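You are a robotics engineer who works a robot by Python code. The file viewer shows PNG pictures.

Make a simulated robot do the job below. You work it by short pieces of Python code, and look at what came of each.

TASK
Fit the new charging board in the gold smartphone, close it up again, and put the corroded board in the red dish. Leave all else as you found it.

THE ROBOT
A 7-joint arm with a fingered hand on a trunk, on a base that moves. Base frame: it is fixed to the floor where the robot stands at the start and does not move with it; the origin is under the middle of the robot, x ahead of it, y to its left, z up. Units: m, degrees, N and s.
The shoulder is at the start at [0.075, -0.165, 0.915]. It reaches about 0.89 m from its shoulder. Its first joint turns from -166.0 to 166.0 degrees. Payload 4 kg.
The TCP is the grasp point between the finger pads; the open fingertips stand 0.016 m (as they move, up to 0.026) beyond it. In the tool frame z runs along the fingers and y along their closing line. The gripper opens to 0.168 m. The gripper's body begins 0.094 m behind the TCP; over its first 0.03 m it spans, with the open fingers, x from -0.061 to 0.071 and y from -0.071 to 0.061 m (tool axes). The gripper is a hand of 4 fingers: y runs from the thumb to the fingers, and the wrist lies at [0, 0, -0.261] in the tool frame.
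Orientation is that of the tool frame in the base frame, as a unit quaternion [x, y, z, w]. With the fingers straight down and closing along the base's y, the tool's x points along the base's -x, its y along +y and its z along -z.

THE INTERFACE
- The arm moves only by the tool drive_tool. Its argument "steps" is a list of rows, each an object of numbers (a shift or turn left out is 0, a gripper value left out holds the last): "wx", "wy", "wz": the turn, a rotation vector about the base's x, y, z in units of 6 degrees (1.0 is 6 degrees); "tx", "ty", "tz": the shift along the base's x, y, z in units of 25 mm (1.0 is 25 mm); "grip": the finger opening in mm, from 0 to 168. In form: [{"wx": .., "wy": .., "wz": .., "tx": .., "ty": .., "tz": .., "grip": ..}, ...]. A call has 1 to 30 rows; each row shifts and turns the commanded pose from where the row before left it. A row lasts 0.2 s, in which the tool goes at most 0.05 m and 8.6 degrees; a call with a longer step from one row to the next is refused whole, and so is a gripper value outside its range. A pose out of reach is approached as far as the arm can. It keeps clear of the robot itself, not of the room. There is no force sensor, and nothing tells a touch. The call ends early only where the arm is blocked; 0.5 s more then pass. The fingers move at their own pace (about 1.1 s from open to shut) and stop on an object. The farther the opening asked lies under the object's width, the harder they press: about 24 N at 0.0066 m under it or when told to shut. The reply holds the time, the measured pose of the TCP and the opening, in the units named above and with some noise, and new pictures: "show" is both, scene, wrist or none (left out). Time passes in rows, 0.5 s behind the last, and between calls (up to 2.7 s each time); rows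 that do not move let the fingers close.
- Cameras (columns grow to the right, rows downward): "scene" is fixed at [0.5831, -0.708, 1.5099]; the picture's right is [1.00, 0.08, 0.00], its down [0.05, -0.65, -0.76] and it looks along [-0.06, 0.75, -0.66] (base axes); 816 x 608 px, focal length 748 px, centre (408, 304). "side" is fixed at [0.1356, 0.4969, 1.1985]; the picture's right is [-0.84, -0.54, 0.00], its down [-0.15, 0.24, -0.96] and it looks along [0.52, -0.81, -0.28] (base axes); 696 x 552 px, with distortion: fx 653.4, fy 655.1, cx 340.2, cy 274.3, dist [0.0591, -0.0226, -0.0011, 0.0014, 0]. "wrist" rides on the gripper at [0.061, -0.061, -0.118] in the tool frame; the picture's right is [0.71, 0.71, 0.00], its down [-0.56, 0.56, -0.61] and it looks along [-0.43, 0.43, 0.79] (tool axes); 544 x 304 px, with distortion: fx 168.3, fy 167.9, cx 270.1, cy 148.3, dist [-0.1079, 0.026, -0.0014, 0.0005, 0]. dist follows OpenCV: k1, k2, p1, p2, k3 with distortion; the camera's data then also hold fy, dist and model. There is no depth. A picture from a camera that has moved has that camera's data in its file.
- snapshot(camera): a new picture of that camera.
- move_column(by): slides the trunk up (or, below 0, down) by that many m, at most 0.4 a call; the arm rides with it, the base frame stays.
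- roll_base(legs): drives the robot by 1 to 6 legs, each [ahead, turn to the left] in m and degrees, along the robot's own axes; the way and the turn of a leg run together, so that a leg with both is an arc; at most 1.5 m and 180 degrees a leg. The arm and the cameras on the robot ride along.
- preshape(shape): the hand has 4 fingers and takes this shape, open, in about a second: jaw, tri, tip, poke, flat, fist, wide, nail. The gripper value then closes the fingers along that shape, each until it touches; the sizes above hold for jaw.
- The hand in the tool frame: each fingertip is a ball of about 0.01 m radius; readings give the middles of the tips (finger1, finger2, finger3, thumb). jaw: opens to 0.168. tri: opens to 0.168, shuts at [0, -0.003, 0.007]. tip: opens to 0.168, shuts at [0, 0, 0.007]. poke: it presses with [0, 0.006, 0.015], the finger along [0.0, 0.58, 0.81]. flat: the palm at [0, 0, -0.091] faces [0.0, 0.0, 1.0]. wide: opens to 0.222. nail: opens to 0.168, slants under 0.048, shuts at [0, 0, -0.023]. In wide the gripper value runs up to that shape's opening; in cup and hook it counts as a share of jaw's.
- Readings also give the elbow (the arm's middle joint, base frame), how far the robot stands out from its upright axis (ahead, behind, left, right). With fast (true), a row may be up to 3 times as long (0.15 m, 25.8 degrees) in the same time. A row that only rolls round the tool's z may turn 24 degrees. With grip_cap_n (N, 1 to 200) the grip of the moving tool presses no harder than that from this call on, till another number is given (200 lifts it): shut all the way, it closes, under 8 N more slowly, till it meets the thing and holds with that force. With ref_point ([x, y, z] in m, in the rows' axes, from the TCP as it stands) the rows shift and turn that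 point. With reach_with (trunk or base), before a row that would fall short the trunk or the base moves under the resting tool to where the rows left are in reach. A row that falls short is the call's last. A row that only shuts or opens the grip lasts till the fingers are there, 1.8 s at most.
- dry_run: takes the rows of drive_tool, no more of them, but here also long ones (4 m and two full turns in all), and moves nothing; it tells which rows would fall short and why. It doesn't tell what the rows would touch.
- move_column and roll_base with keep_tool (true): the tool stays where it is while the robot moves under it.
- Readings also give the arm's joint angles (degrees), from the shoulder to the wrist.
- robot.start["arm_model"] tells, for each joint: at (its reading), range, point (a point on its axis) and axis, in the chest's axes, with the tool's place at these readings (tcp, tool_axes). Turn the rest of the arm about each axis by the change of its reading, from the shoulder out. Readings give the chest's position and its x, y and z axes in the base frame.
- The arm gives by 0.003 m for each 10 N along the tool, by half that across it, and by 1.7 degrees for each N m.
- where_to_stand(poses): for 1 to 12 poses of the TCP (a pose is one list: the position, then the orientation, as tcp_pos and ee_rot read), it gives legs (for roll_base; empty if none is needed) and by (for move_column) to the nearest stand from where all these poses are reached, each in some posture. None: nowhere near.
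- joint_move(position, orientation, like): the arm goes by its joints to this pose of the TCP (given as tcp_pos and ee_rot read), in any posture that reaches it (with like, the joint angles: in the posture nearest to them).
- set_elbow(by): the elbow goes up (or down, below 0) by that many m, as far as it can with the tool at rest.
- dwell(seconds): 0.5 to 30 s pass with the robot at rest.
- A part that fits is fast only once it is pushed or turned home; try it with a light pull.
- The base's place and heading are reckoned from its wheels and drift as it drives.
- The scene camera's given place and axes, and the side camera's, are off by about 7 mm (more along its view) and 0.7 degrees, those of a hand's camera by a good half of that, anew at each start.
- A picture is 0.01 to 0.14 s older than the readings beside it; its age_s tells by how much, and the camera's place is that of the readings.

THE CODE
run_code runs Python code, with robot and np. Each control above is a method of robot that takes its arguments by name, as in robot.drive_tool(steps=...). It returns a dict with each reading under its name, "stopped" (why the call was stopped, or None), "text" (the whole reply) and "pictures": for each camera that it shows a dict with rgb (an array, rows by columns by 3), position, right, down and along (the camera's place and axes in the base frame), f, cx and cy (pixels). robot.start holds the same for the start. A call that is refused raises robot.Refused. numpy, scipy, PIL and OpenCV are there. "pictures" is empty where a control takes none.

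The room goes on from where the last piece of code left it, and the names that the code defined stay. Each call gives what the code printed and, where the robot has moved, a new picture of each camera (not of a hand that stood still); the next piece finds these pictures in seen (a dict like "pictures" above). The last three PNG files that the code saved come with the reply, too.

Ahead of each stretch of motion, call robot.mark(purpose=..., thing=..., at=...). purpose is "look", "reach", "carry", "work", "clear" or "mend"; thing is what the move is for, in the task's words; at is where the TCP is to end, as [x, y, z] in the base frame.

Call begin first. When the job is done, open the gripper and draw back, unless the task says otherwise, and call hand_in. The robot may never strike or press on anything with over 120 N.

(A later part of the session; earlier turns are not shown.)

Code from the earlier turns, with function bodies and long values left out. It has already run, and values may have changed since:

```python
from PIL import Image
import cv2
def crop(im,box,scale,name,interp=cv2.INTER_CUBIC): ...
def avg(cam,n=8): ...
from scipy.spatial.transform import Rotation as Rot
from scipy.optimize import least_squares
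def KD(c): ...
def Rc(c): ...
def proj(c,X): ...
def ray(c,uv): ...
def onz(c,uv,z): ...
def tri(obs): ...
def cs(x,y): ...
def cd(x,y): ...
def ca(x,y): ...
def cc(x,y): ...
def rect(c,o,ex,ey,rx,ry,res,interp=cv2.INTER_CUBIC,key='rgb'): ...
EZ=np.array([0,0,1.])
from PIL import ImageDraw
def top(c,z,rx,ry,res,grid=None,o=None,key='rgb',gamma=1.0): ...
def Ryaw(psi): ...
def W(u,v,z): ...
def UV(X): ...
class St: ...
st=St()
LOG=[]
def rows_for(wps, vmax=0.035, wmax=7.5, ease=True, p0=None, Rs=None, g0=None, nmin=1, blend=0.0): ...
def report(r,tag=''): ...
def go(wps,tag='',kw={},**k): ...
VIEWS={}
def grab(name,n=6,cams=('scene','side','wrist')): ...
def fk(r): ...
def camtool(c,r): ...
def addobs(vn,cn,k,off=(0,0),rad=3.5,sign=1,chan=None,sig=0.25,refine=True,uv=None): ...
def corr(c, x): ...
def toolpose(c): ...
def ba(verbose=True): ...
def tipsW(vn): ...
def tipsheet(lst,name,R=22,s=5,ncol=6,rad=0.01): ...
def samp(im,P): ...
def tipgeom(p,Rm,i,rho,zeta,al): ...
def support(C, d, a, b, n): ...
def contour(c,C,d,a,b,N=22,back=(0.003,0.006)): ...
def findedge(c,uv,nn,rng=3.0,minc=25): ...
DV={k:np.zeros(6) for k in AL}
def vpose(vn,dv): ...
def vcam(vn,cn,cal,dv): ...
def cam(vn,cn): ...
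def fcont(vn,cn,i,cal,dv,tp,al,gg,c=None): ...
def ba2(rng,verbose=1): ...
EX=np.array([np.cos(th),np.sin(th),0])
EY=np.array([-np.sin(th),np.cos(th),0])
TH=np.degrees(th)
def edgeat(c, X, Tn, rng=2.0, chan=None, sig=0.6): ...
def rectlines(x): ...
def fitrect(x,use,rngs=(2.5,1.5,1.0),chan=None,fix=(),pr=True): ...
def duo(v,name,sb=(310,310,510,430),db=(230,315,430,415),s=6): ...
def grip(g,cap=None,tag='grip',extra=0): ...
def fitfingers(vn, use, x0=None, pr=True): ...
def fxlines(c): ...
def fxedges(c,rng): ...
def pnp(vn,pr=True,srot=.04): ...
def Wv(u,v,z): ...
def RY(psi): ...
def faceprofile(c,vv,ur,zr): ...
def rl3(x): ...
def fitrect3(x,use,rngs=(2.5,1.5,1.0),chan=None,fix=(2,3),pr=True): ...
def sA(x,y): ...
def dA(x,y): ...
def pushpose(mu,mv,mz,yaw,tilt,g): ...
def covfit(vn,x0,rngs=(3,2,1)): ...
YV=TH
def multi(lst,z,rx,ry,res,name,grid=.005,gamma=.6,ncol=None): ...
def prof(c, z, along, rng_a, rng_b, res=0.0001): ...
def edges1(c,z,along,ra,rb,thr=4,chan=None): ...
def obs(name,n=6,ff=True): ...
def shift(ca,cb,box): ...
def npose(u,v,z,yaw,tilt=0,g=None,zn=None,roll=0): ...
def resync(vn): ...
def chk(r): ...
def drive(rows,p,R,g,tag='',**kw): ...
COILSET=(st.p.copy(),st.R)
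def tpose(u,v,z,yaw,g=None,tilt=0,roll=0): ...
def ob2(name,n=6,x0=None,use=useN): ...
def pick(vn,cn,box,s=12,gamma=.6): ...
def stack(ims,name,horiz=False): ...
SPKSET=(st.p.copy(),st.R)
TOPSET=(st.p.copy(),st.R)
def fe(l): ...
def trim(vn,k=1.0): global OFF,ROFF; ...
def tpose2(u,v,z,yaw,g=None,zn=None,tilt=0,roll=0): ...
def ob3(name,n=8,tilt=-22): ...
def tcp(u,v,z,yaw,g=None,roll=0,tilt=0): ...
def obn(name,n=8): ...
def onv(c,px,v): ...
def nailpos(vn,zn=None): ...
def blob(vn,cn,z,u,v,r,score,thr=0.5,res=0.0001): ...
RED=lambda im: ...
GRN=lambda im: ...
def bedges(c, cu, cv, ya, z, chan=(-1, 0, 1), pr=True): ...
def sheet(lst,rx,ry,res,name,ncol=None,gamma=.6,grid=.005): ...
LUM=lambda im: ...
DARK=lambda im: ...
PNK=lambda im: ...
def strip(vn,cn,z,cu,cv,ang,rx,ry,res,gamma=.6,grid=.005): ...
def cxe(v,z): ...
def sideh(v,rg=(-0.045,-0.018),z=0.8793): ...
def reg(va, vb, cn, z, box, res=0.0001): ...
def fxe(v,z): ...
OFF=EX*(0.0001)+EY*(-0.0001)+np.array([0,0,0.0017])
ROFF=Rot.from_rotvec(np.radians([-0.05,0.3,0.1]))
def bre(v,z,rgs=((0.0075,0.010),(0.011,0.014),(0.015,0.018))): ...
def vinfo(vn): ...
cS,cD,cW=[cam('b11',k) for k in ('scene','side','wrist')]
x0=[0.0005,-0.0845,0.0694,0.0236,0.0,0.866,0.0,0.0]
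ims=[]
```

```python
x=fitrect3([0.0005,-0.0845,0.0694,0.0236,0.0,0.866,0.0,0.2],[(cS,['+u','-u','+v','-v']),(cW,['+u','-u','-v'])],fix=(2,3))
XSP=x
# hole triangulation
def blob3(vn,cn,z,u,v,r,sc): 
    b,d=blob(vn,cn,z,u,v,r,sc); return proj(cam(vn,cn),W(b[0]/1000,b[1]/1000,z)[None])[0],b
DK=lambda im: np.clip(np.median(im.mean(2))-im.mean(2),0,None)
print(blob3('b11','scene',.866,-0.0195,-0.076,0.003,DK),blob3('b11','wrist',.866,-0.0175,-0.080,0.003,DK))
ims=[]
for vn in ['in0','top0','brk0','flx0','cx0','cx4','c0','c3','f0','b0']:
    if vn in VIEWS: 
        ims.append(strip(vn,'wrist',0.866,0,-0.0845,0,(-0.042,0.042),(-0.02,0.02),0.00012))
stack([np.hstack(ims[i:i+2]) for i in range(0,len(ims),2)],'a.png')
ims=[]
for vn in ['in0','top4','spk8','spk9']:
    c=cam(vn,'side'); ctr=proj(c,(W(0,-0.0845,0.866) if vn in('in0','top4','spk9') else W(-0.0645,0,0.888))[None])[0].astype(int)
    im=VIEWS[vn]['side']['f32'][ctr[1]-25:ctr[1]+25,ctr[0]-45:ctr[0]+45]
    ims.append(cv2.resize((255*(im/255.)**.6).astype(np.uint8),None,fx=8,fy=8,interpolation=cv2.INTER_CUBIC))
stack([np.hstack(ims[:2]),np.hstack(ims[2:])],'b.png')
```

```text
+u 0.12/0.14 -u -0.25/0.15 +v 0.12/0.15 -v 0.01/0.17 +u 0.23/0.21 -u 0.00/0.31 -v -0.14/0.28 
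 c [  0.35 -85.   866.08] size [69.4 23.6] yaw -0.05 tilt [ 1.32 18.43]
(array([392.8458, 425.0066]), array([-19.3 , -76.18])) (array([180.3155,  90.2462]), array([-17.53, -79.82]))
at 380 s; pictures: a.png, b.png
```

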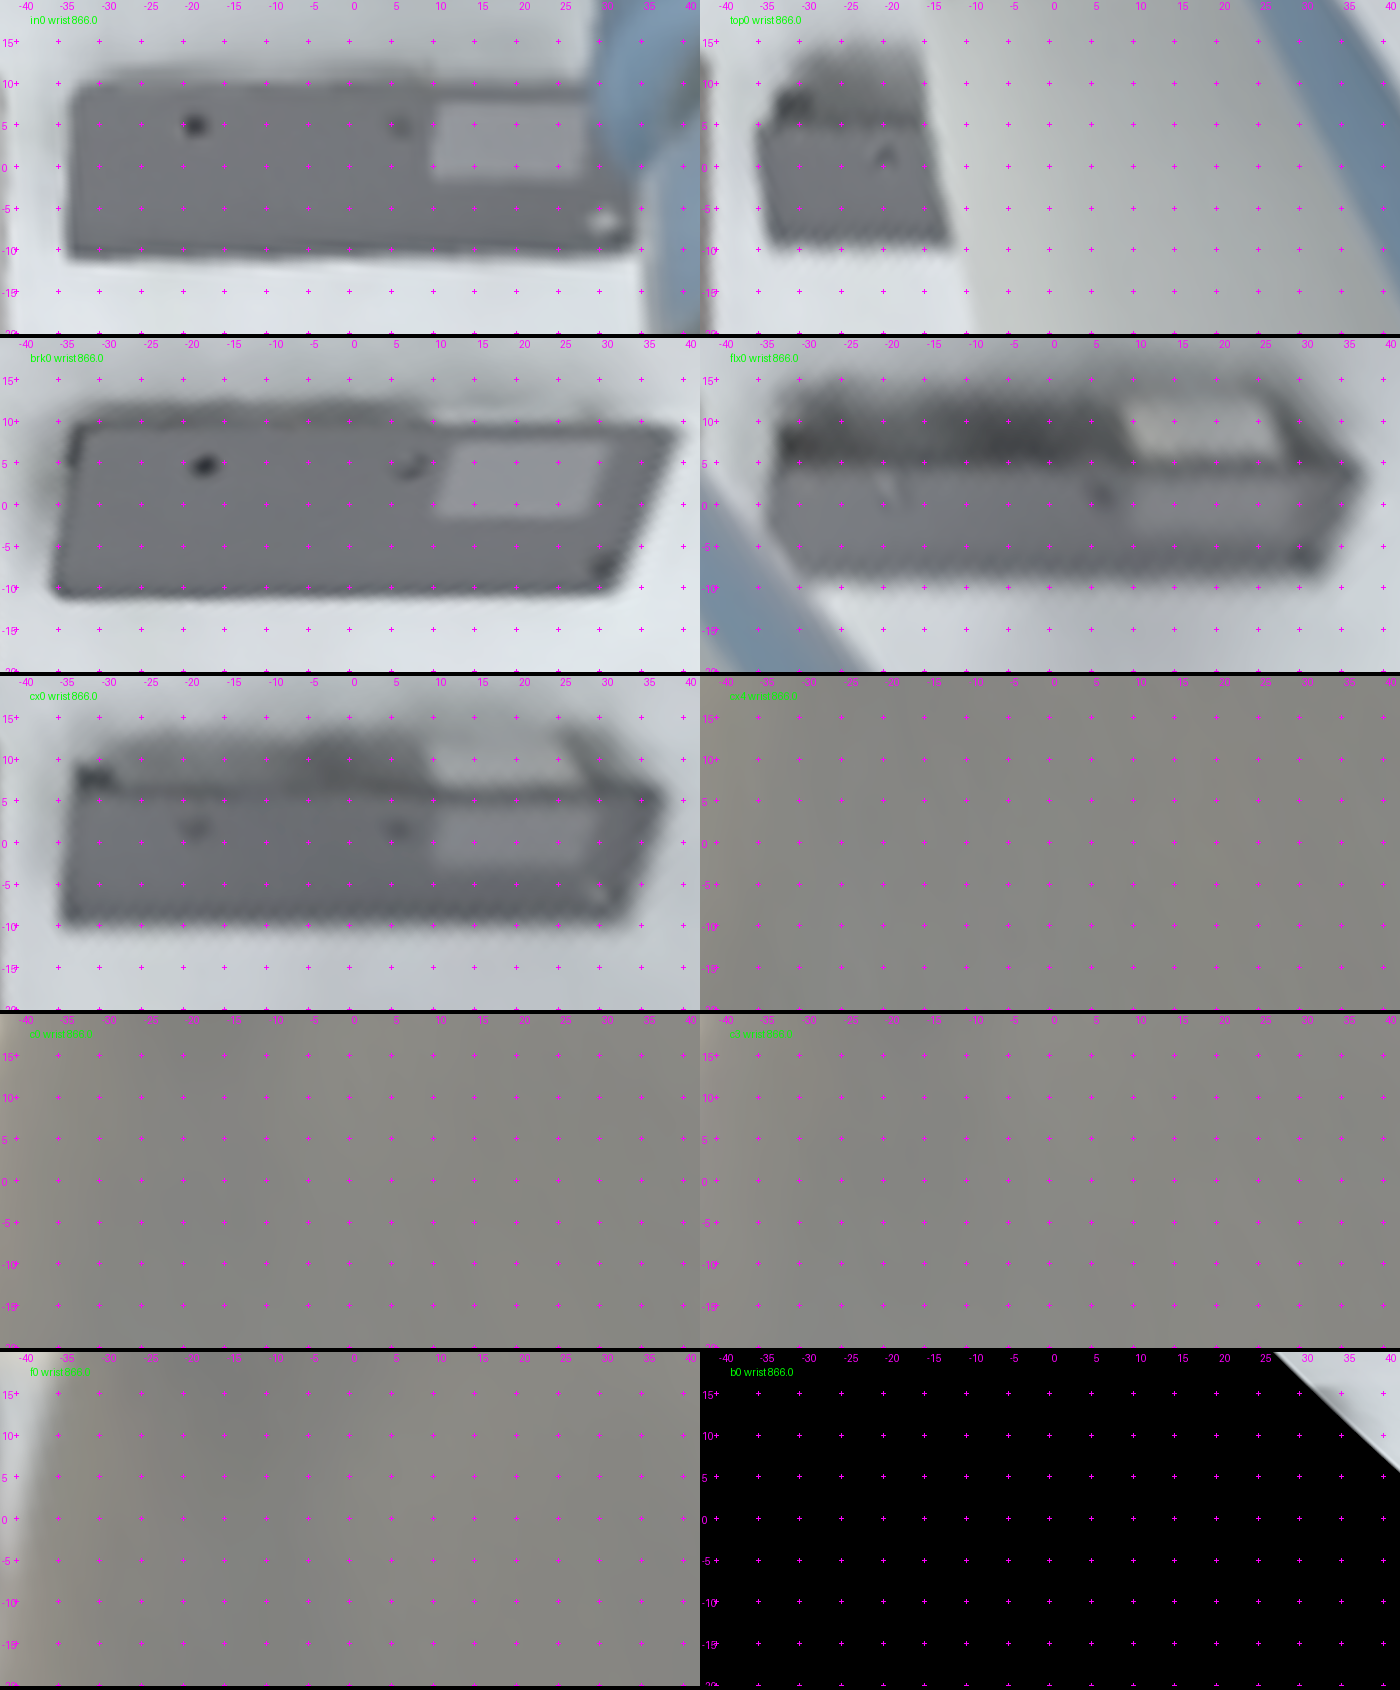

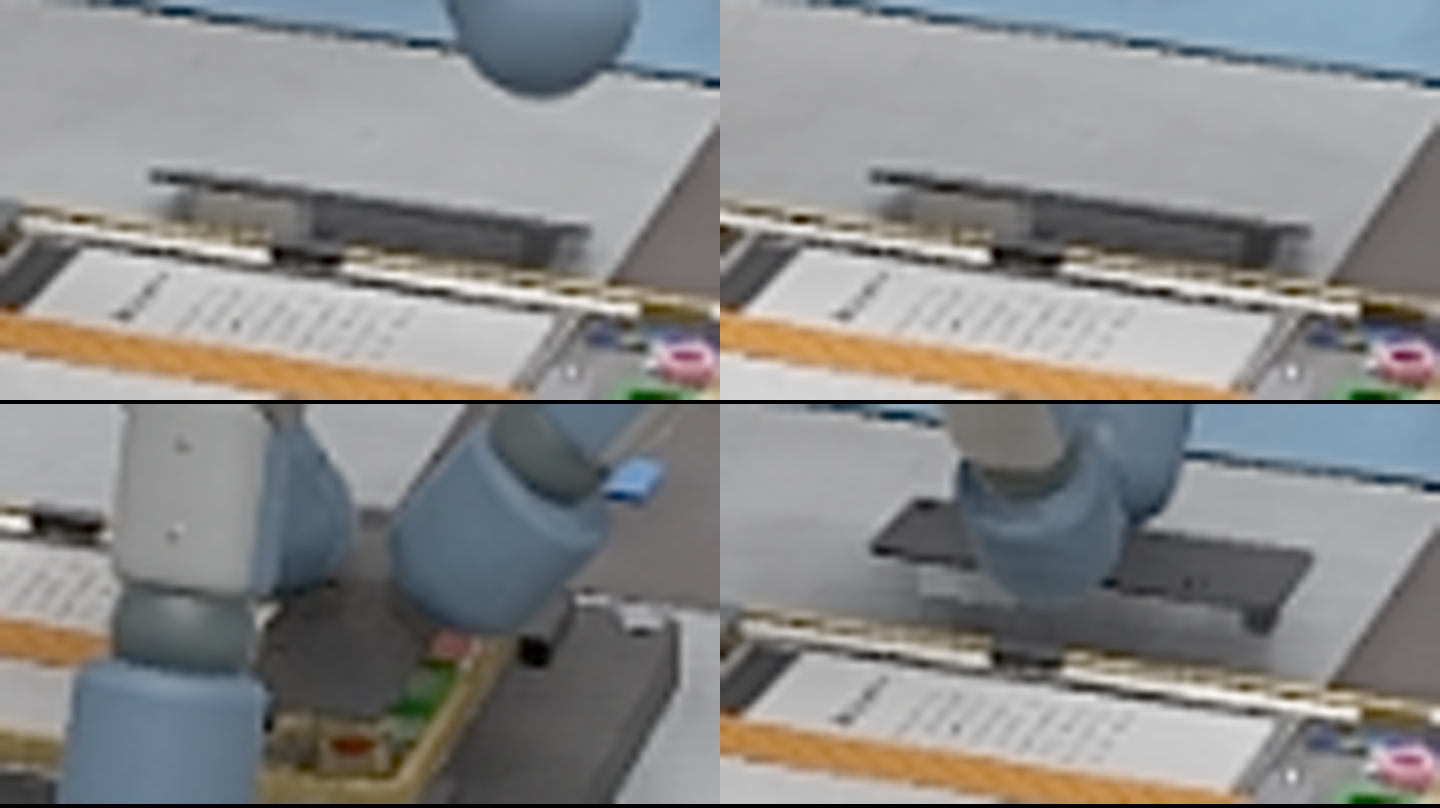

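```python
def plframe(x):
    # x: cu,cv,z,yaw,pitch,roll (rad) -> centre, e1 (long), e2, n
    R=Rot.from_euler('z',np.radians(TH)+x[3])*Rot.from_euler('y',-x[4])*Rot.from_euler('x',x[5]); M=R.as_matrix()
    return W(x[0],x[1],x[2]),M[:,0],M[:,1],M[:,2]
def pledges(x,L,Wd):
    C,e1,e2,n=plframe(x); s=np.linspace(-1,1,25)[:,None]
    return {'+l':(C+e1*L/2+e2*s*Wd*.38,e2),'-l':(C-e1*L/2+e2*s*Wd*.38,e2),'+w':(C+e2*Wd/2+e1*s*L*.43,e1),'-w':(C-e2*Wd/2+e1*s*L*.43,e1)}
def platev(vn,cn,x,rx,ry,res,gamma=.6,grid=.005,dz=0):
    C,e1,e2,n=plframe(x); c=cam(vn,cn)
    im=rect(c,C+n*dz,e1,e2,rx,ry,res,key='f32'); I=Image.fromarray((255*(im/255.)**gamma).astype(np.uint8)); d=ImageDraw.Draw(I)
    for xx in np.arange(np.ceil(rx[0]/grid-1e-6)*grid,rx[1],grid):
        px=(xx-rx[0])/res; d.text((px+2,0),'%d'%round(xx*1000),fill=(255,0,255))
        for y in np.arange(np.ceil(ry[0]/grid-1e-6)*grid,ry[1],grid):
            py=(ry[1]-y)/res; d.line([px-2,py,px+2,py],fill=(255,0,255)); d.line([px,py-2,px,py+2],fill=(255,0,255))
    for y in np.arange(np.ceil(ry[0]/grid-1e-6)*grid,ry[1],grid): d.text((2,(ry[1]-y)/res-5),'%d'%round(y*1000),fill=(255,0,255))
    d.text((30,14),'%s %s'%(vn,cn),fill=(0,255,0)); return I,d
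def plshow(lst,x,L,Wd,holes,name,res=0.00012,ncol=2,m=0.006):
    rx=(-L/2-m,L/2+m); ry=(-Wd/2-m,Wd/2+m); ims=[]
    for vn,cn in lst:
        xx=x[vn] if isinstance(x,dict) else x
        I,d=platev(vn,cn,xx,rx,ry,res); P=lambda a,b:((a-rx[0])/res,(ry[1]-b)/res)
        for a in (-L/2,L/2):
            for b in (-Wd/2,Wd/2):
                d.line([P(a-np.sign(a)*.003,b),P(a,b),P(a,b-np.sign(b)*.003)],fill=(0,255,0))
        for a,b in holes:
            q=P(a,b); r=0.002/res; d.ellipse([q[0]-r,q[1]-r,q[0]+r,q[1]+r],outline=(0,255,0))
        ims.append(np.array(I))
    while len(ims)%ncol: ims.append(ims[0]*0)
    stack([np.hstack(ims[i:i+ncol]) for i in range(0,len(ims),ncol)],name)
def plfit(x,L,Wd,use,rngs=(2.5,1.5,1.0),chan=None,fix=(),pr=True):
    x=np.array(x,float); x00=x.copy()
    for rng in rngs:
        Ls=pledges(x,L,Wd); E=[(c,k)+edgeat(c,*Ls[k],rng,chan) for c,ks in use for k in ks]
        def f(y,lab=False):
            Ls=pledges(y,L,Wd); r=[]
            for c,k,e,nn,g in E:
                d=((proj(c,Ls[k][0])-e)*nn).sum(1); r+=list(d)
                if lab: print(k,'%.2f/%.2f'%(np.median(d),d.std()),end=' ')
            return np.r_[r,[(y[i]-x00[i])*1e6 for i in fix]]
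        x=least_squares(f,x,x_scale=1e-3,loss='cauchy',f_scale=.3).x
    if pr: f(x,True); print('\n c',np.round(x[:3]*1000,2),'ypr',np.round(np.degrees(x[3:]),2))
    return x
SL,SW=0.0694,0.0236; SH=[(-0.020,0.0068),(0.0037,0.0068),(0.031,-0.0071)]
XS=plfit([0.00035,-0.085,0.866,0,0.02,0.33],SL,SW,[(cS,['+l','-l','+w','-w']),(cW,['+l','-l','-w']),(cam('brk0','wrist'),['+l','-l','-w']),(cam('in0','wrist'),['-l','-w'])])
plshow([('b11','scene'),('b11','wrist'),('in0','wrist'),('brk0','wrist'),('cx0','wrist'),('flx0','wrist')],XS,SL,SW,SH,'a.png')
Ls=pledges(XS,SL,SW); print({k:np.round(UV(v[0][12])*1000,1).tolist() for k,v in Ls.items()})
```

```text
+l 0.25/0.14 -l -0.12/0.17 +w -0.61/0.27 -w 0.01/0.29 +l -0.01/0.10 -l -0.01/0.31 -w 0.00/0.11 +l -0.00/0.10 -l -0.14/0.33 -w 0.13/0.08 -l 0.50/0.13 -w 0.00/0.10 
 c [  0.22 -85.65 866.34] ypr [ 0.6   1.38 20.64]
{'+l': [34.9, -85.3, 867.2], '-l': [-34.5, -86.0, 865.5], '+w': [0.0, -74.6, 870.5], '-w': [0.4, -96.7, 862.2]}
at 380 s; pictures: a.png
```

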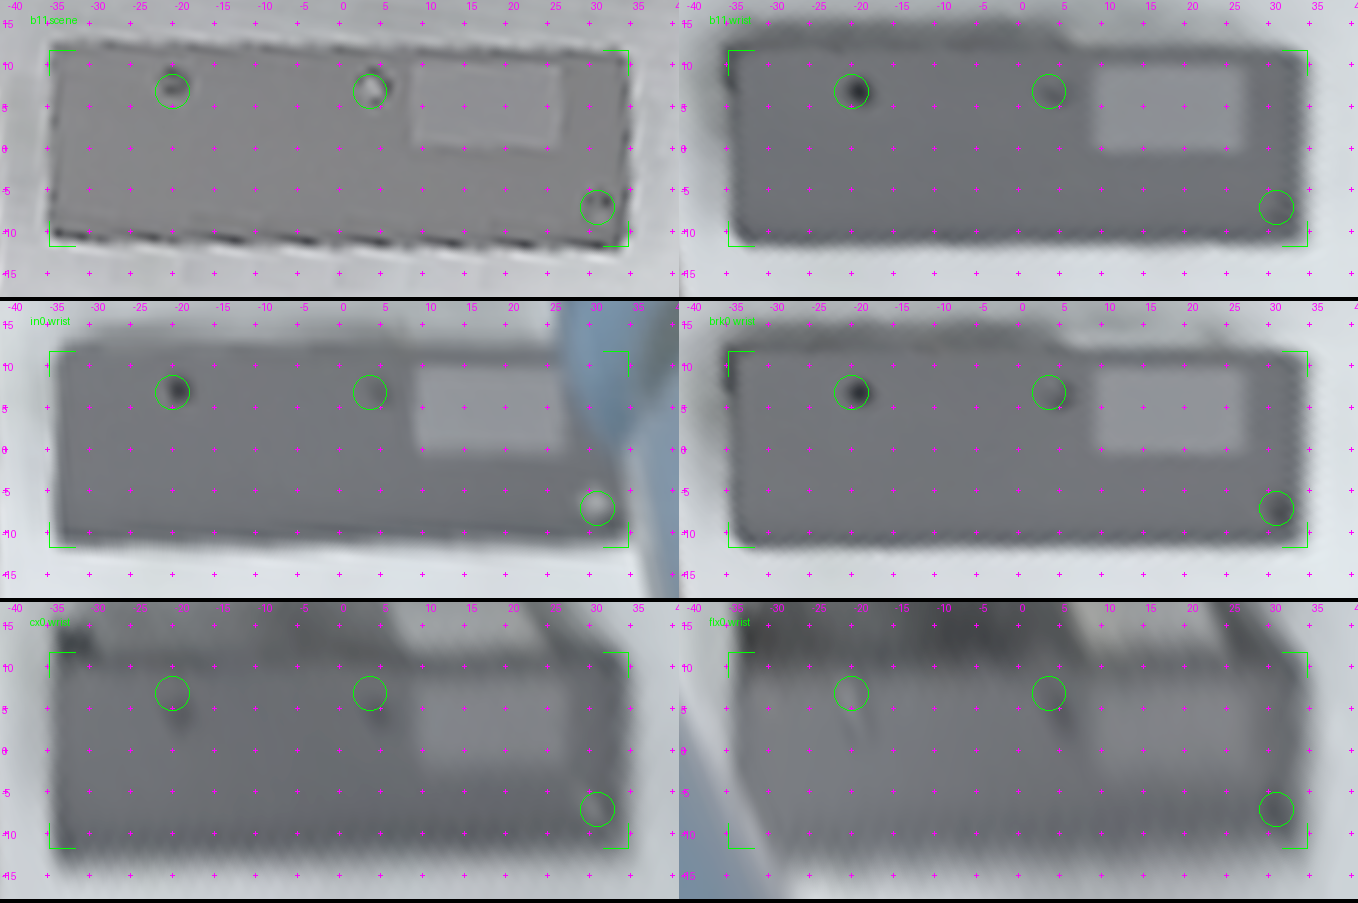

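```python
for vn in ['spk6','spk7','spk9','spk11','top0','top1','top2','top6','b0','b1','b2','b3','b4','b9','b10','b11']:
    r=VIEWS[vn]['r']; print(vn,VIEWS[vn]['cmd'][2],np.round(np.array(r['fingertips'])*1000,1).tolist())
print(st.last['text'])
sheet([('b11','scene',0.887),('spk11','scene',0.887)],(0.08,0.27),(-0.2,0.0),0.0003,'a.png',grid=.01)
```

```text
spk6 14 [[124.4, -0.6, -12.1], [-0.1, 16.2, 6.7], [-123.5, 0.1, -13.4], [-0.4, -16.2, 6.7]]
spk7 0 [[110.0, -0.3, -2.6], [0.3, 11.7, 6.2], [-109.7, -0.4, -2.1], [0.1, -12.6, 7.1]]
spk9 0 [[98.8, -0.2, 4.9], [0.3, 11.7, 6.2], [-96.4, -0.3, 5.1], [0.1, -12.6, 7.1]]
spk11 3.05 [[98.8, -0.2, 4.9], [-0.3, 8.2, 4.6], [-96.4, -0.3, 5.1], [-0.5, -7.4, 5.2]]
top0 26 [[124.0, -0.7, -12.5], [0.0, 22.0, 6.6], [-124.1, -1.0, -12.4], [-0.4, -21.7, 6.4]]
top1 21.8 [[123.6, -0.5, -12.3], [-0.1, 20.3, 6.0], [-123.9, 0.5, -12.8], [0.1, -19.7, 6.6]]
top2 0 [[112.0, -0.2, -4.5], [-0.1, 19.7, 7.8], [-111.9, -0.1, -4.1], [-0.9, -18.4, 6.0]]
top6 28 [[124.4, 0.1, -12.3], [-0.1, 21.3, 4.5], [-123.7, -0.6, -12.6], [-0.6, -21.3, 5.8]]
b0 19 [[124.5, -0.1, -12.7], [0.0, 18.5, 7.5], [-123.1, 0.5, -12.8], [0.4, -19.3, 7.3]]
b1 19 [[124.5, -0.1, -12.7], [0.0, 18.5, 7.5], [-123.1, 0.5, -12.8], [0.4, -19.3, 7.3]]
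b2 0 [[120.9, 0.3, -9.6], [0.2, 15.1, 6.8], [-120.0, 0.1, -10.1], [-0.4, -15.0, 7.4]]
b3 0 [[106.3, -0.6, 0.1], [0.2, 15.1, 6.8], [-107.3, 0.4, -0.5], [-0.4, -15.0, 7.4]]
b4 0 [[106.3, -0.6, 0.1], [0.2, 15.1, 6.8], [-107.3, 0.4, -0.5], [-0.4, -15.0, 7.4]]
b9 15 [[124.0, 0.3, -12.5], [0.6, 17.6, 5.7], [-124.2, 0.3, -13.4], [-0.2, -17.2, 7.0]]
b10 0 [[119.9, -0.7, -8.6], [0.6, 8.9, 7.1], [-115.3, -0.4, -5.8], [0.1, -6.0, 7.2]]
b11 0 [[119.9, -0.7, -8.6], [0.6, 8.9, 7.1], [-115.3, -0.4, -5.8], [0.0, -7.1, 7.4]]
t: 379.8
tcp_pos: [0.4698, -0.1066, 0.9078]
ee_rot: [-0.112, 0.994, -0.001, -0.001]
opening: 0.0
shape: tip
fingertips: [[0.1199, -0.0007, -0.0086], [0.0006, 0.0089, 0.0071], [-0.1153, -0.0004, -0.0058], [0.0, -0.0071, 0.0074]]
joint angles: [18.9, -7.3, -11.3, 126.8, 0.3, 64.7, -114.8]
elbow: [0.2023, -0.0523, 1.2572]
joints allow a turn about the tool's z of: [310.0, -70.0]
trunk travel left (down, up): [-0.479, 0.111]
robot x, y, heading: [0.0033, 0.0022, 0.0]
stands out: [0.597, 0.255, 0.267, 0.267]
chest position: [0.0009, -0.0005, 0.9947]
chest axes: [[1.0, 0.0, -0.0001], [0.0, 1.0, 0.0], [0.0001, 0.0, 1.0]]
at 380 s; pictures: a.png
```

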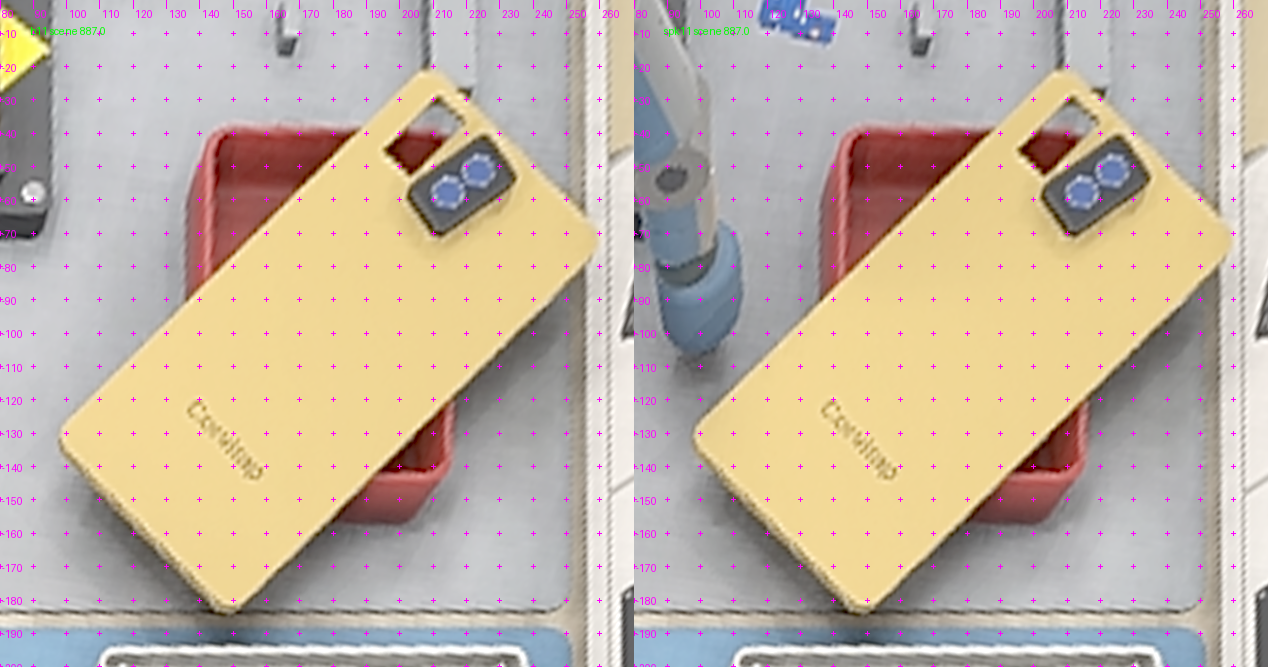

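```python
def tp(u,v,z,yaw,g=None,roll=0,tilt=0,back=0.0): return npose(u,v,z,yaw,tilt,g,0.018+back,roll)
SG=(-0.001,-0.0853,0.8655)
tgt=tp(*SG,YV,10,roll=-17,tilt=-2); print(np.round(UV(tgt[0])*1000,1),tgt[1].as_matrix()[:,1]@EZ,tgt[1].as_matrix()[:,0]@EZ)
wps=[tcp(-0.045,-0.020,0.911,YV,10,roll=-5,tilt=-1),tcp(-0.008,-0.085,0.905,YV,10,roll=-15,tilt=-2),tp(*SG,YV,10,roll=-17,tilt=-2,back=0.007)]
rows=rows_for(wps,vmax=0.025)[0]; print(len(rows)); print(robot.dry_run(steps=rows)['text'][:400])
robot.mark(purpose='reach',thing='loudspeaker plate',at=[float(a) for a in tgt[0]])
go(wps,'tospk',kw=dict(grip_cap_n=4),vmax=0.025)
ob3('s0',tilt=-40); vinfo('s0'); print(st.last['joint angles'] if 'joint angles' in st.last else '')
plshow([('s0','scene'),('s0','wrist'),('s0','side')],XS,SL,SW,SH,'a.png',m=0.012,ncol=2)
```

```text
[ -1.5 -90.7 884.4] 0.2925404842846005 -0.029603135967329997
7
every row is in reach
fingertips at the last pose, as now bent (base frame): [[0.428, -0.221, 0.895], [0.543, -0.182, 0.886], [0.658, -0.169, 0.9], [0.546, -0.197, 0.881]]
tospk t 381.7 stop None uvz [ -2.4 -94.3 890.1] err [-0.69 -1.6  -0.99] rot [-0.06 -0.2  -0.26] open 0.01
   tips [[124.2, 0.0, -13.2], [-0.1, 14.8, 6.3], [-123.4, 0.2, -11.9], [-0.4, -14.7, 5.7]]
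   j [28.8, 7.0, 23.3, 92.1, -42.7, 71.4, -99.0]
s0 n [('+u', 11), ('+v', 2), ('-v', 17)] rms 0.18 dv [-0.01  0.01 -0.  ] [-0.9 -0.  -1.5] sd [0.5  0.55 0.4 ] 
    TCP [ -2.37 -93.46 888.99] -cmd [-0.64 -0.76 -2.11] rot [-0.08 -0.28 -0.14]
s0 1 rho 17.1 zeta 8.2 tilt -7.5 n 22 rms 0.29 read [-0.1 14.8  6.3] C [ -2.3 -74.7 886.1]
s0 3 rho 17.1 zeta 7.2 tilt -48.8 n 45 rms 0.26 read [ -0.4 -14.7   5.7] C [  -2.  -107.7  877.2]
s0 cmd [ -1.7 -92.7 891.1] g 10 pose [ -2.4 -93.5 889. ] dv yaw 0.6 z-axis [0.033 0.29 ] op 0.01 [[14.8, 6.3], [-14.7, 5.7]]
[28.8, 7.0, 23.3, 92.1, -42.7, 71.4, -99.0]
at 382 s; pictures: scene, wrist, side, a.png
```

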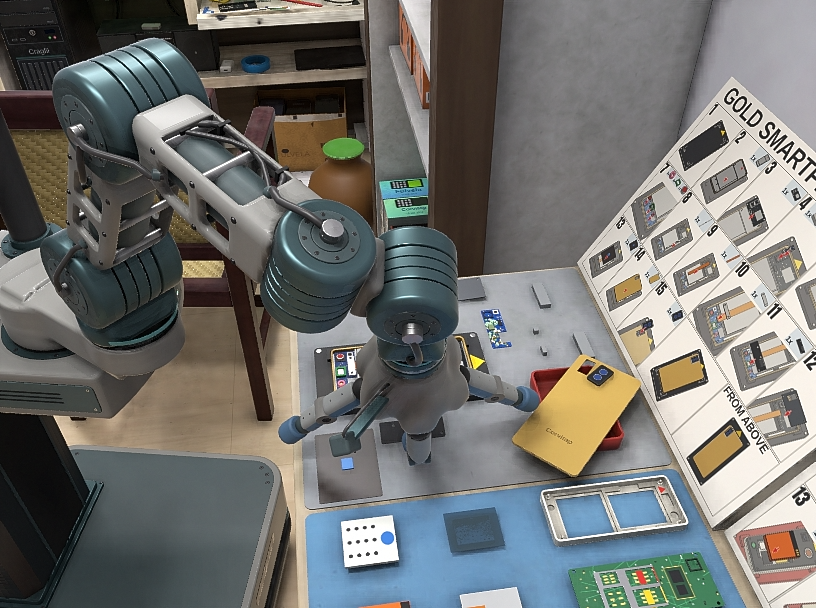

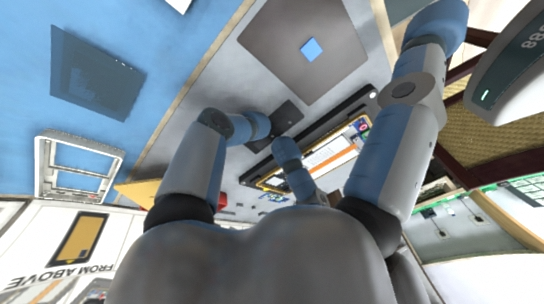

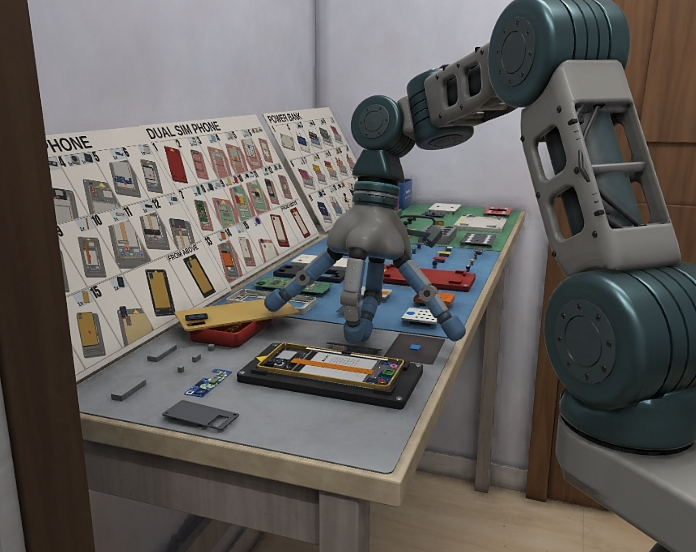

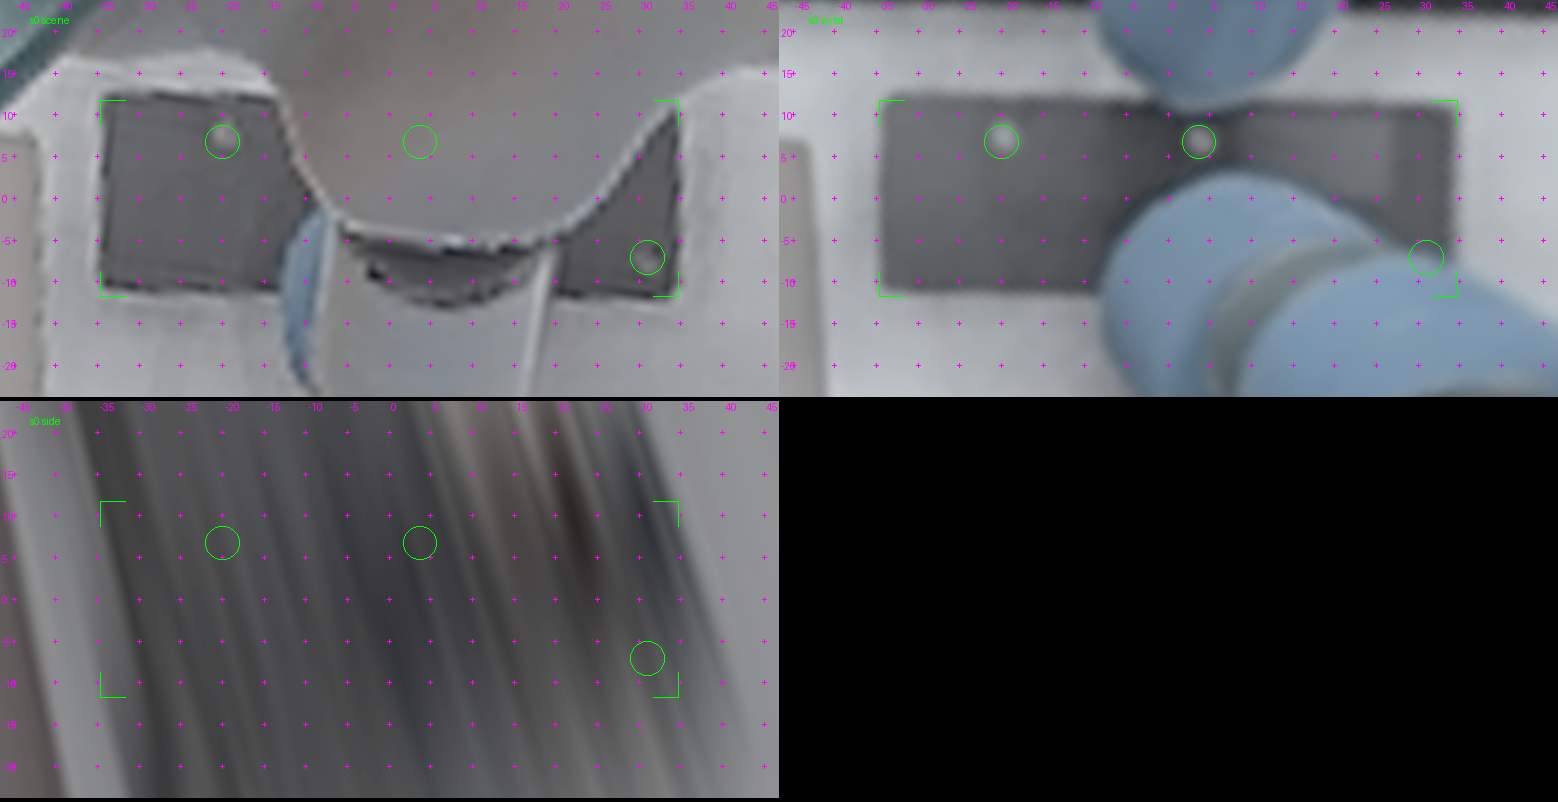

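```python
def pledges2(x,L,Wd,spec):
    # spec: list of (name, a, b): part of the edge between fractions a..b (mm along the edge)
    C,e1,e2,n=plframe(x); out=[]
    for k,a,b in spec:
        s=np.linspace(a,b,max(6,int(abs(b-a)/1.2)))[:,None]/1000
        if k[1]=='l': out.append((k,C+e1*L/2*(1 if k[0]=='+' else -1)+e2*s,e2))
        else: out.append((k,C+e2*Wd/2*(1 if k[0]=='+' else -1)+e1*s,e1))
    return out
def plfit2(x,L,Wd,use,pts=(),rngs=(2.5,1.5,1.0),chan=None,fix=(),pr=True,prior=None):
    x=np.array(x,float); x00=x.copy()
    for rng in rngs:
        E=[[edgeat(c,X,t,rng,chan) for k,X,t in pledges2(x,L,Wd,sp)] for c,sp in use]
        def f(y,lab=False):
            r=[]
            for (c,sp),Ec in zip(use,E):
                for (k,X,t),(e,nn,g) in zip(pledges2(y,L,Wd,sp),Ec):
                    d=((proj(c,X)-e)*nn).sum(1); r+=list(d)
                    if lab: print(k,'%.2f/%.2f'%(np.median(d),d.std()),end=' ')
                if lab: print('|',end=' ')
            C,e1,e2,n=plframe(y)
            for c,(a,b),px in pts:
                d=(proj(c,(C+e1*a+e2*b)[None])[0]-px); r+=list(d)*6
                if lab: print('pt',np.round(d,2),end=' ')
            r=np.array(r); r=np.sign(r)*np.sqrt(np.log1p((r/.3)**2))
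            if prior is not None: r=np.r_[r,(y-x00)/np.array(prior)]
            return np.r_[r,[(y[i]-x00[i])*1e6 for i in fix]]
        x=least_squares(f,x,x_scale=1e-3).x
    if pr: f(x,True); print('\n c',np.round(x[:3]*1000,2),'ypr',np.round(np.degrees(x[3:]),2))
    return x
ALL=[('+l',-9,9),('-l',-9,9),('+w',-30,30),('-w',-30,30)]
XS2=plfit2(XS,SL,SW,[(cam('s0','wrist'),[('-l',-9,9),('+l',-3,9),('+w',-32,-8),('+w',16,31),('-w',-32,-12)]),(cS,ALL),(cW,[ALL[0],ALL[1],ALL[3],('+w',12,31)]),(cam('brk0','wrist'),[ALL[0],ALL[1],ALL[3],('+w',12,31)])])
plshow([('s0','scene'),('s0','wrist'),('b11','scene'),('b11','wrist')],XS2,SL,SW,SH,'a.png')
Ls=pledges(XS2,SL,SW); print({k:np.round(UV(v[0][12])*1000,1).tolist() for k,v in Ls.items()})
p,Rm=vpose('s0',DV['s0'])
for k in ('+w','-w'): print(k,'in tool',np.round(Rm.T@(Ls[k][0][12]-p)*1000,2))
```

```text
-l -0.00/0.09 +l -0.00/0.04 +w -0.18/0.11 +w 0.12/0.09 -w 0.12/0.07 | +l 0.38/0.13 -l -0.00/0.15 +w -0.25/0.20 -w 0.25/0.19 | +l 0.00/0.06 -l -0.26/0.35 -w -0.01/0.09 +w -0.77/0.13 | +l 0.00/0.06 -l -0.39/0.30 -w 0.12/0.08 +w -0.64/0.11 | 
 c [ -0.03 -85.67 866.82] ypr [ 0.55  0.74 21.69]
{'+l': [34.7, -85.3, 867.3], '-l': [-34.7, -86.0, 866.4], '+w': [-0.2, -74.7, 871.2], '-w': [0.1, -96.6, 862.5]}
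+w in tool [-1.57 12.76 22.54]
-w in tool [ -1.61 -10.75  24.53]
at 382 s; pictures: a.png
```

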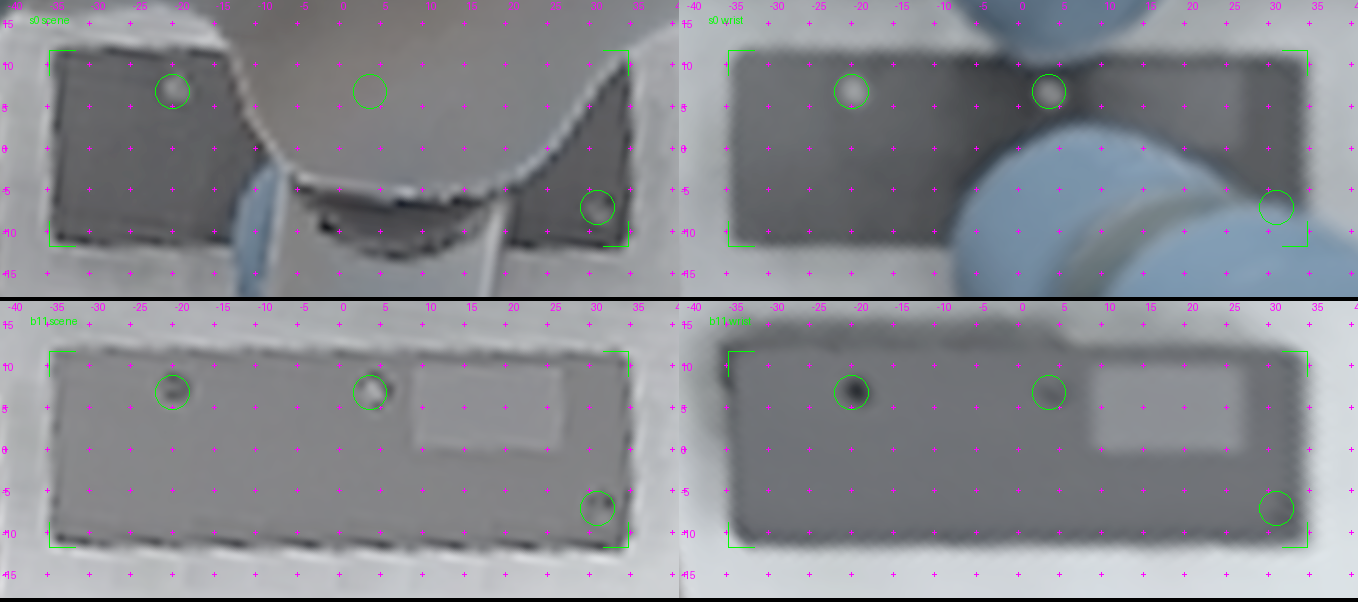

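```python
trim('s0',0.8)
SG=(-0.0005,-0.0852,0.8657)
go([tp(*SG,YV+0.4,None,roll=-18.5,tilt=-1.8)],'down',vmax=0.004)
def intool(vn,x,L,Wd):
    p,Rm=vpose(vn,DV[vn]); Ls=pledges(x,L,Wd)
    print({k:np.round(Rm.T@(Ls[k][0][12]-p)*1000,2).tolist() for k in Ls})
ob3('s1',tilt=-40); vinfo('s1'); intool('s1',XS2,SL,SW); print(nailpos('s1',0.018))
plshow([('s1','scene'),('s1','wrist')],XS2,SL,SW,SH,'a.png',m=0.012,ncol=2)
```

```text
OFF [0.53 0.58 2.02] [0.08 0.28 0.14]
down t 382.6 stop None uvz [ -0.9 -91.5 884.8] err [-0.4  -1.16  0.01] rot [-0.39 -0.17 -0.32] open 0.01
   tips [[124.2, 0.0, -13.2], [-0.1, 14.8, 6.3], [-123.4, 0.2, -11.9], [-0.4, -14.7, 5.7]]
   j [28.8, 7.4, 25.3, 91.0, -45.3, 71.5, -97.2]
s1 n [('+u', 11), ('+v', 2), ('-v', 19)] rms 0.2 dv [-0.01  0.01 -0.  ] [-0.8 -0.2 -1.6] sd [0.51 0.56 0.38] 
    TCP [ -1.61 -90.83 883.86] -cmd [-1.15 -0.5  -0.92] rot [-0.26 -0.22 -0.26]
s1 1 rho 17.4 zeta 7.9 tilt -0.3 n 19 rms 0.27 read [-0.1 14.8  6.3] C [ -1.6 -71.8 881.9]
s1 3 rho 17.4 zeta 7.5 tilt -32.1 n 40 rms 0.33 read [ -0.4 -14.7   5.7] C [  -1.2 -105.   871.2]
s1 cmd [ -0.5 -90.3 884.8] g 10 pose [ -1.6 -90.8 883.9] dv yaw 0.8 z-axis [0.027 0.315] op 0.01 [[14.8, 6.3], [-14.7, 5.7]]
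{'+l': [-35.8, -0.52, 18.44], '-l': [33.59, -0.46, 17.23], '+w': [-1.12, 11.29, 17.15], '-w': [-1.08, -12.27, 18.52]}
[ -1.13 -85.17 866.78]
at 383 s; pictures: scene, wrist, side, a.png
```

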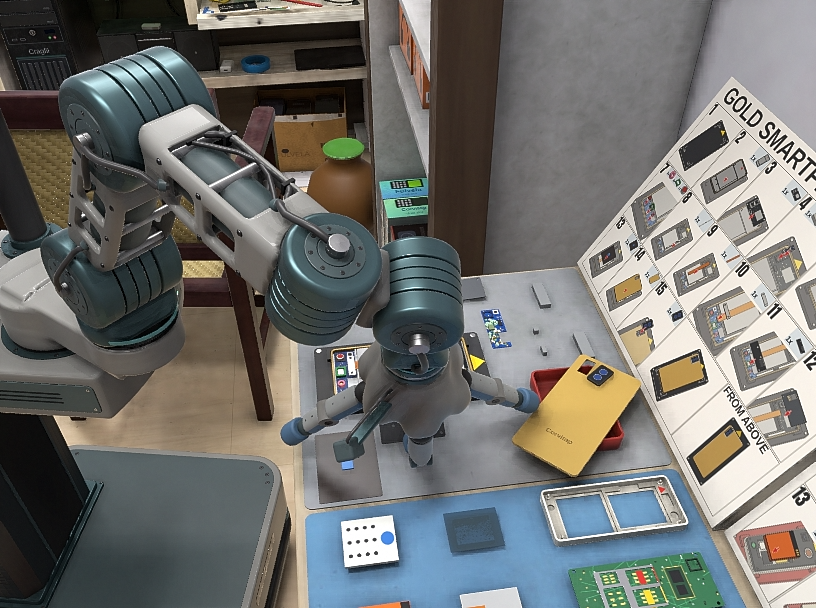

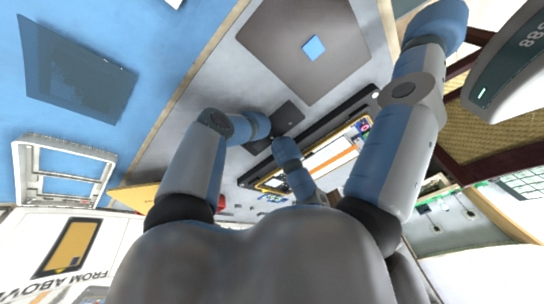

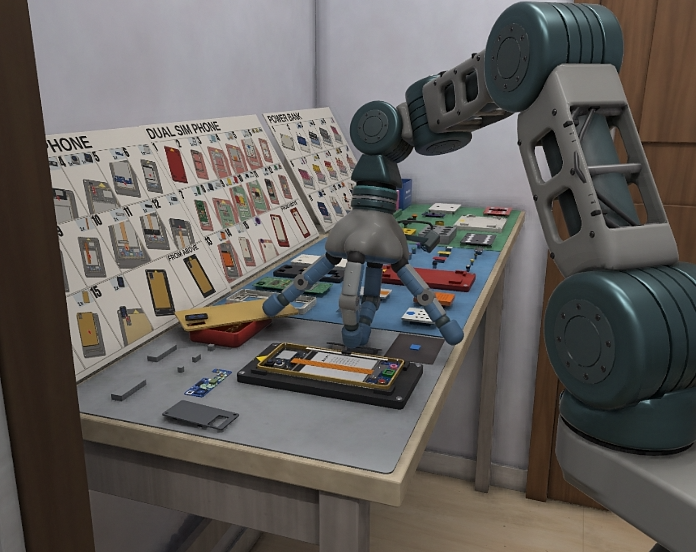

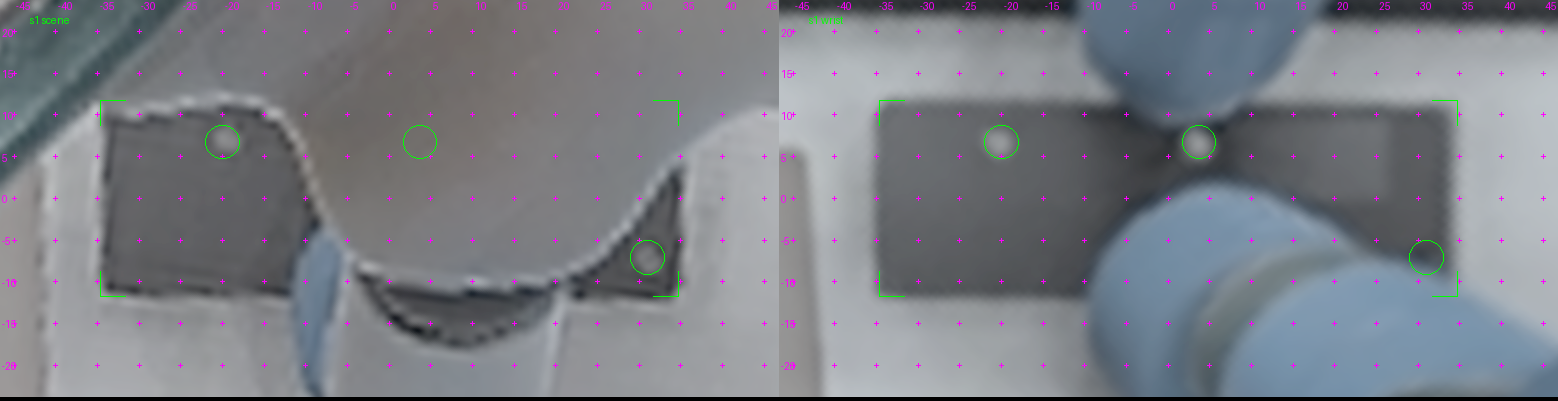

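```python
p=st.p+np.array([0,0,-0.0007]); drive([dict(tz=-0.0007/0.025),dict(grip=0.)],p,st.R,0,'grip',grip_cap_n=4)
ob3('s2',tilt=-40); vinfo('s2')
SPW=[('-l',-9,9),('+l',-3,9),('+w',-32,-10),('+w',14,31),('-w',-32,-13)]
XS3=plfit2(XS2,SL,SW,[(cam('s2','wrist'),SPW),(cam('s2','scene'),[('-l',-9,7),('-w',-32,-15),('-w',23,32),('+l',-9,0)])])
intool('s2',XS3,SL,SW); print(nailpos('s2',0.018))
plshow([('s2','scene'),('s2','wrist')],XS3,SL,SW,SH,'a.png',m=0.012,ncol=2)
```

```text
grip t 383.8 stop None uvz [ -0.7 -91.1 883.5] err [-0.21 -0.79 -0.59] rot [-0.39 -0.17 -0.32] open 0.0022
   tips [[114.2, 0.4, -5.2], [-0.2, 8.1, 6.5], [-115.5, 0.8, -4.1], [0.0, -9.6, 5.5]]
   j [28.8, 7.4, 25.3, 91.1, -45.0, 71.3, -97.5]
s2 n [('+u', 12), ('+v', 1), ('-v', 17)] rms 0.21 dv [-0.01  0.02 -0.01] [ 0.1 -0.1 -0.2] sd [0.51 0.57 0.38] 
    TCP [ -1.26 -90.3  882.35] -cmd [-0.8   0.03 -1.74] rot [-0.17 -0.26 -0.21]
s2 1 rho 10.7 zeta 6.6 tilt -46.0 n 16 rms 0.31 read [-0.2  8.1  6.5] C [ -1.2 -78.1 879.5]
s2 3 rho 12.8 zeta 6.3 tilt -33.8 n 28 rms 0.25 read [ 0.  -9.6  5.5] C [  -0.9 -100.4  872.4]
s2 cmd [ -0.5 -90.3 884.1] g 0 pose [ -1.3 -90.3 882.4] dv yaw 0.9 z-axis [0.027 0.316] op 0.0022 [[8.1, 6.5], [-9.6, 5.5]]
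-l -0.22/0.24 +l 0.00/0.22 +w -0.12/0.08 +w 0.00/0.21 -w -0.00/0.07 | -l 0.01/0.13 -w 0.06/0.23 -w -0.02/0.16 +l 0.52/0.13 | 
 c [  0.15 -84.73 864.92] ypr [-0.97  2.35 24.54]
{'+l': [-35.6, -0.87, 17.74], '-l': [33.78, 0.4, 18.92], '+w': [-1.1, 11.5, 17.08], '-w': [-0.71, -11.97, 19.58]}
[ -0.77 -84.61 865.28]
at 384 s; pictures: scene, wrist, side, a.png
```

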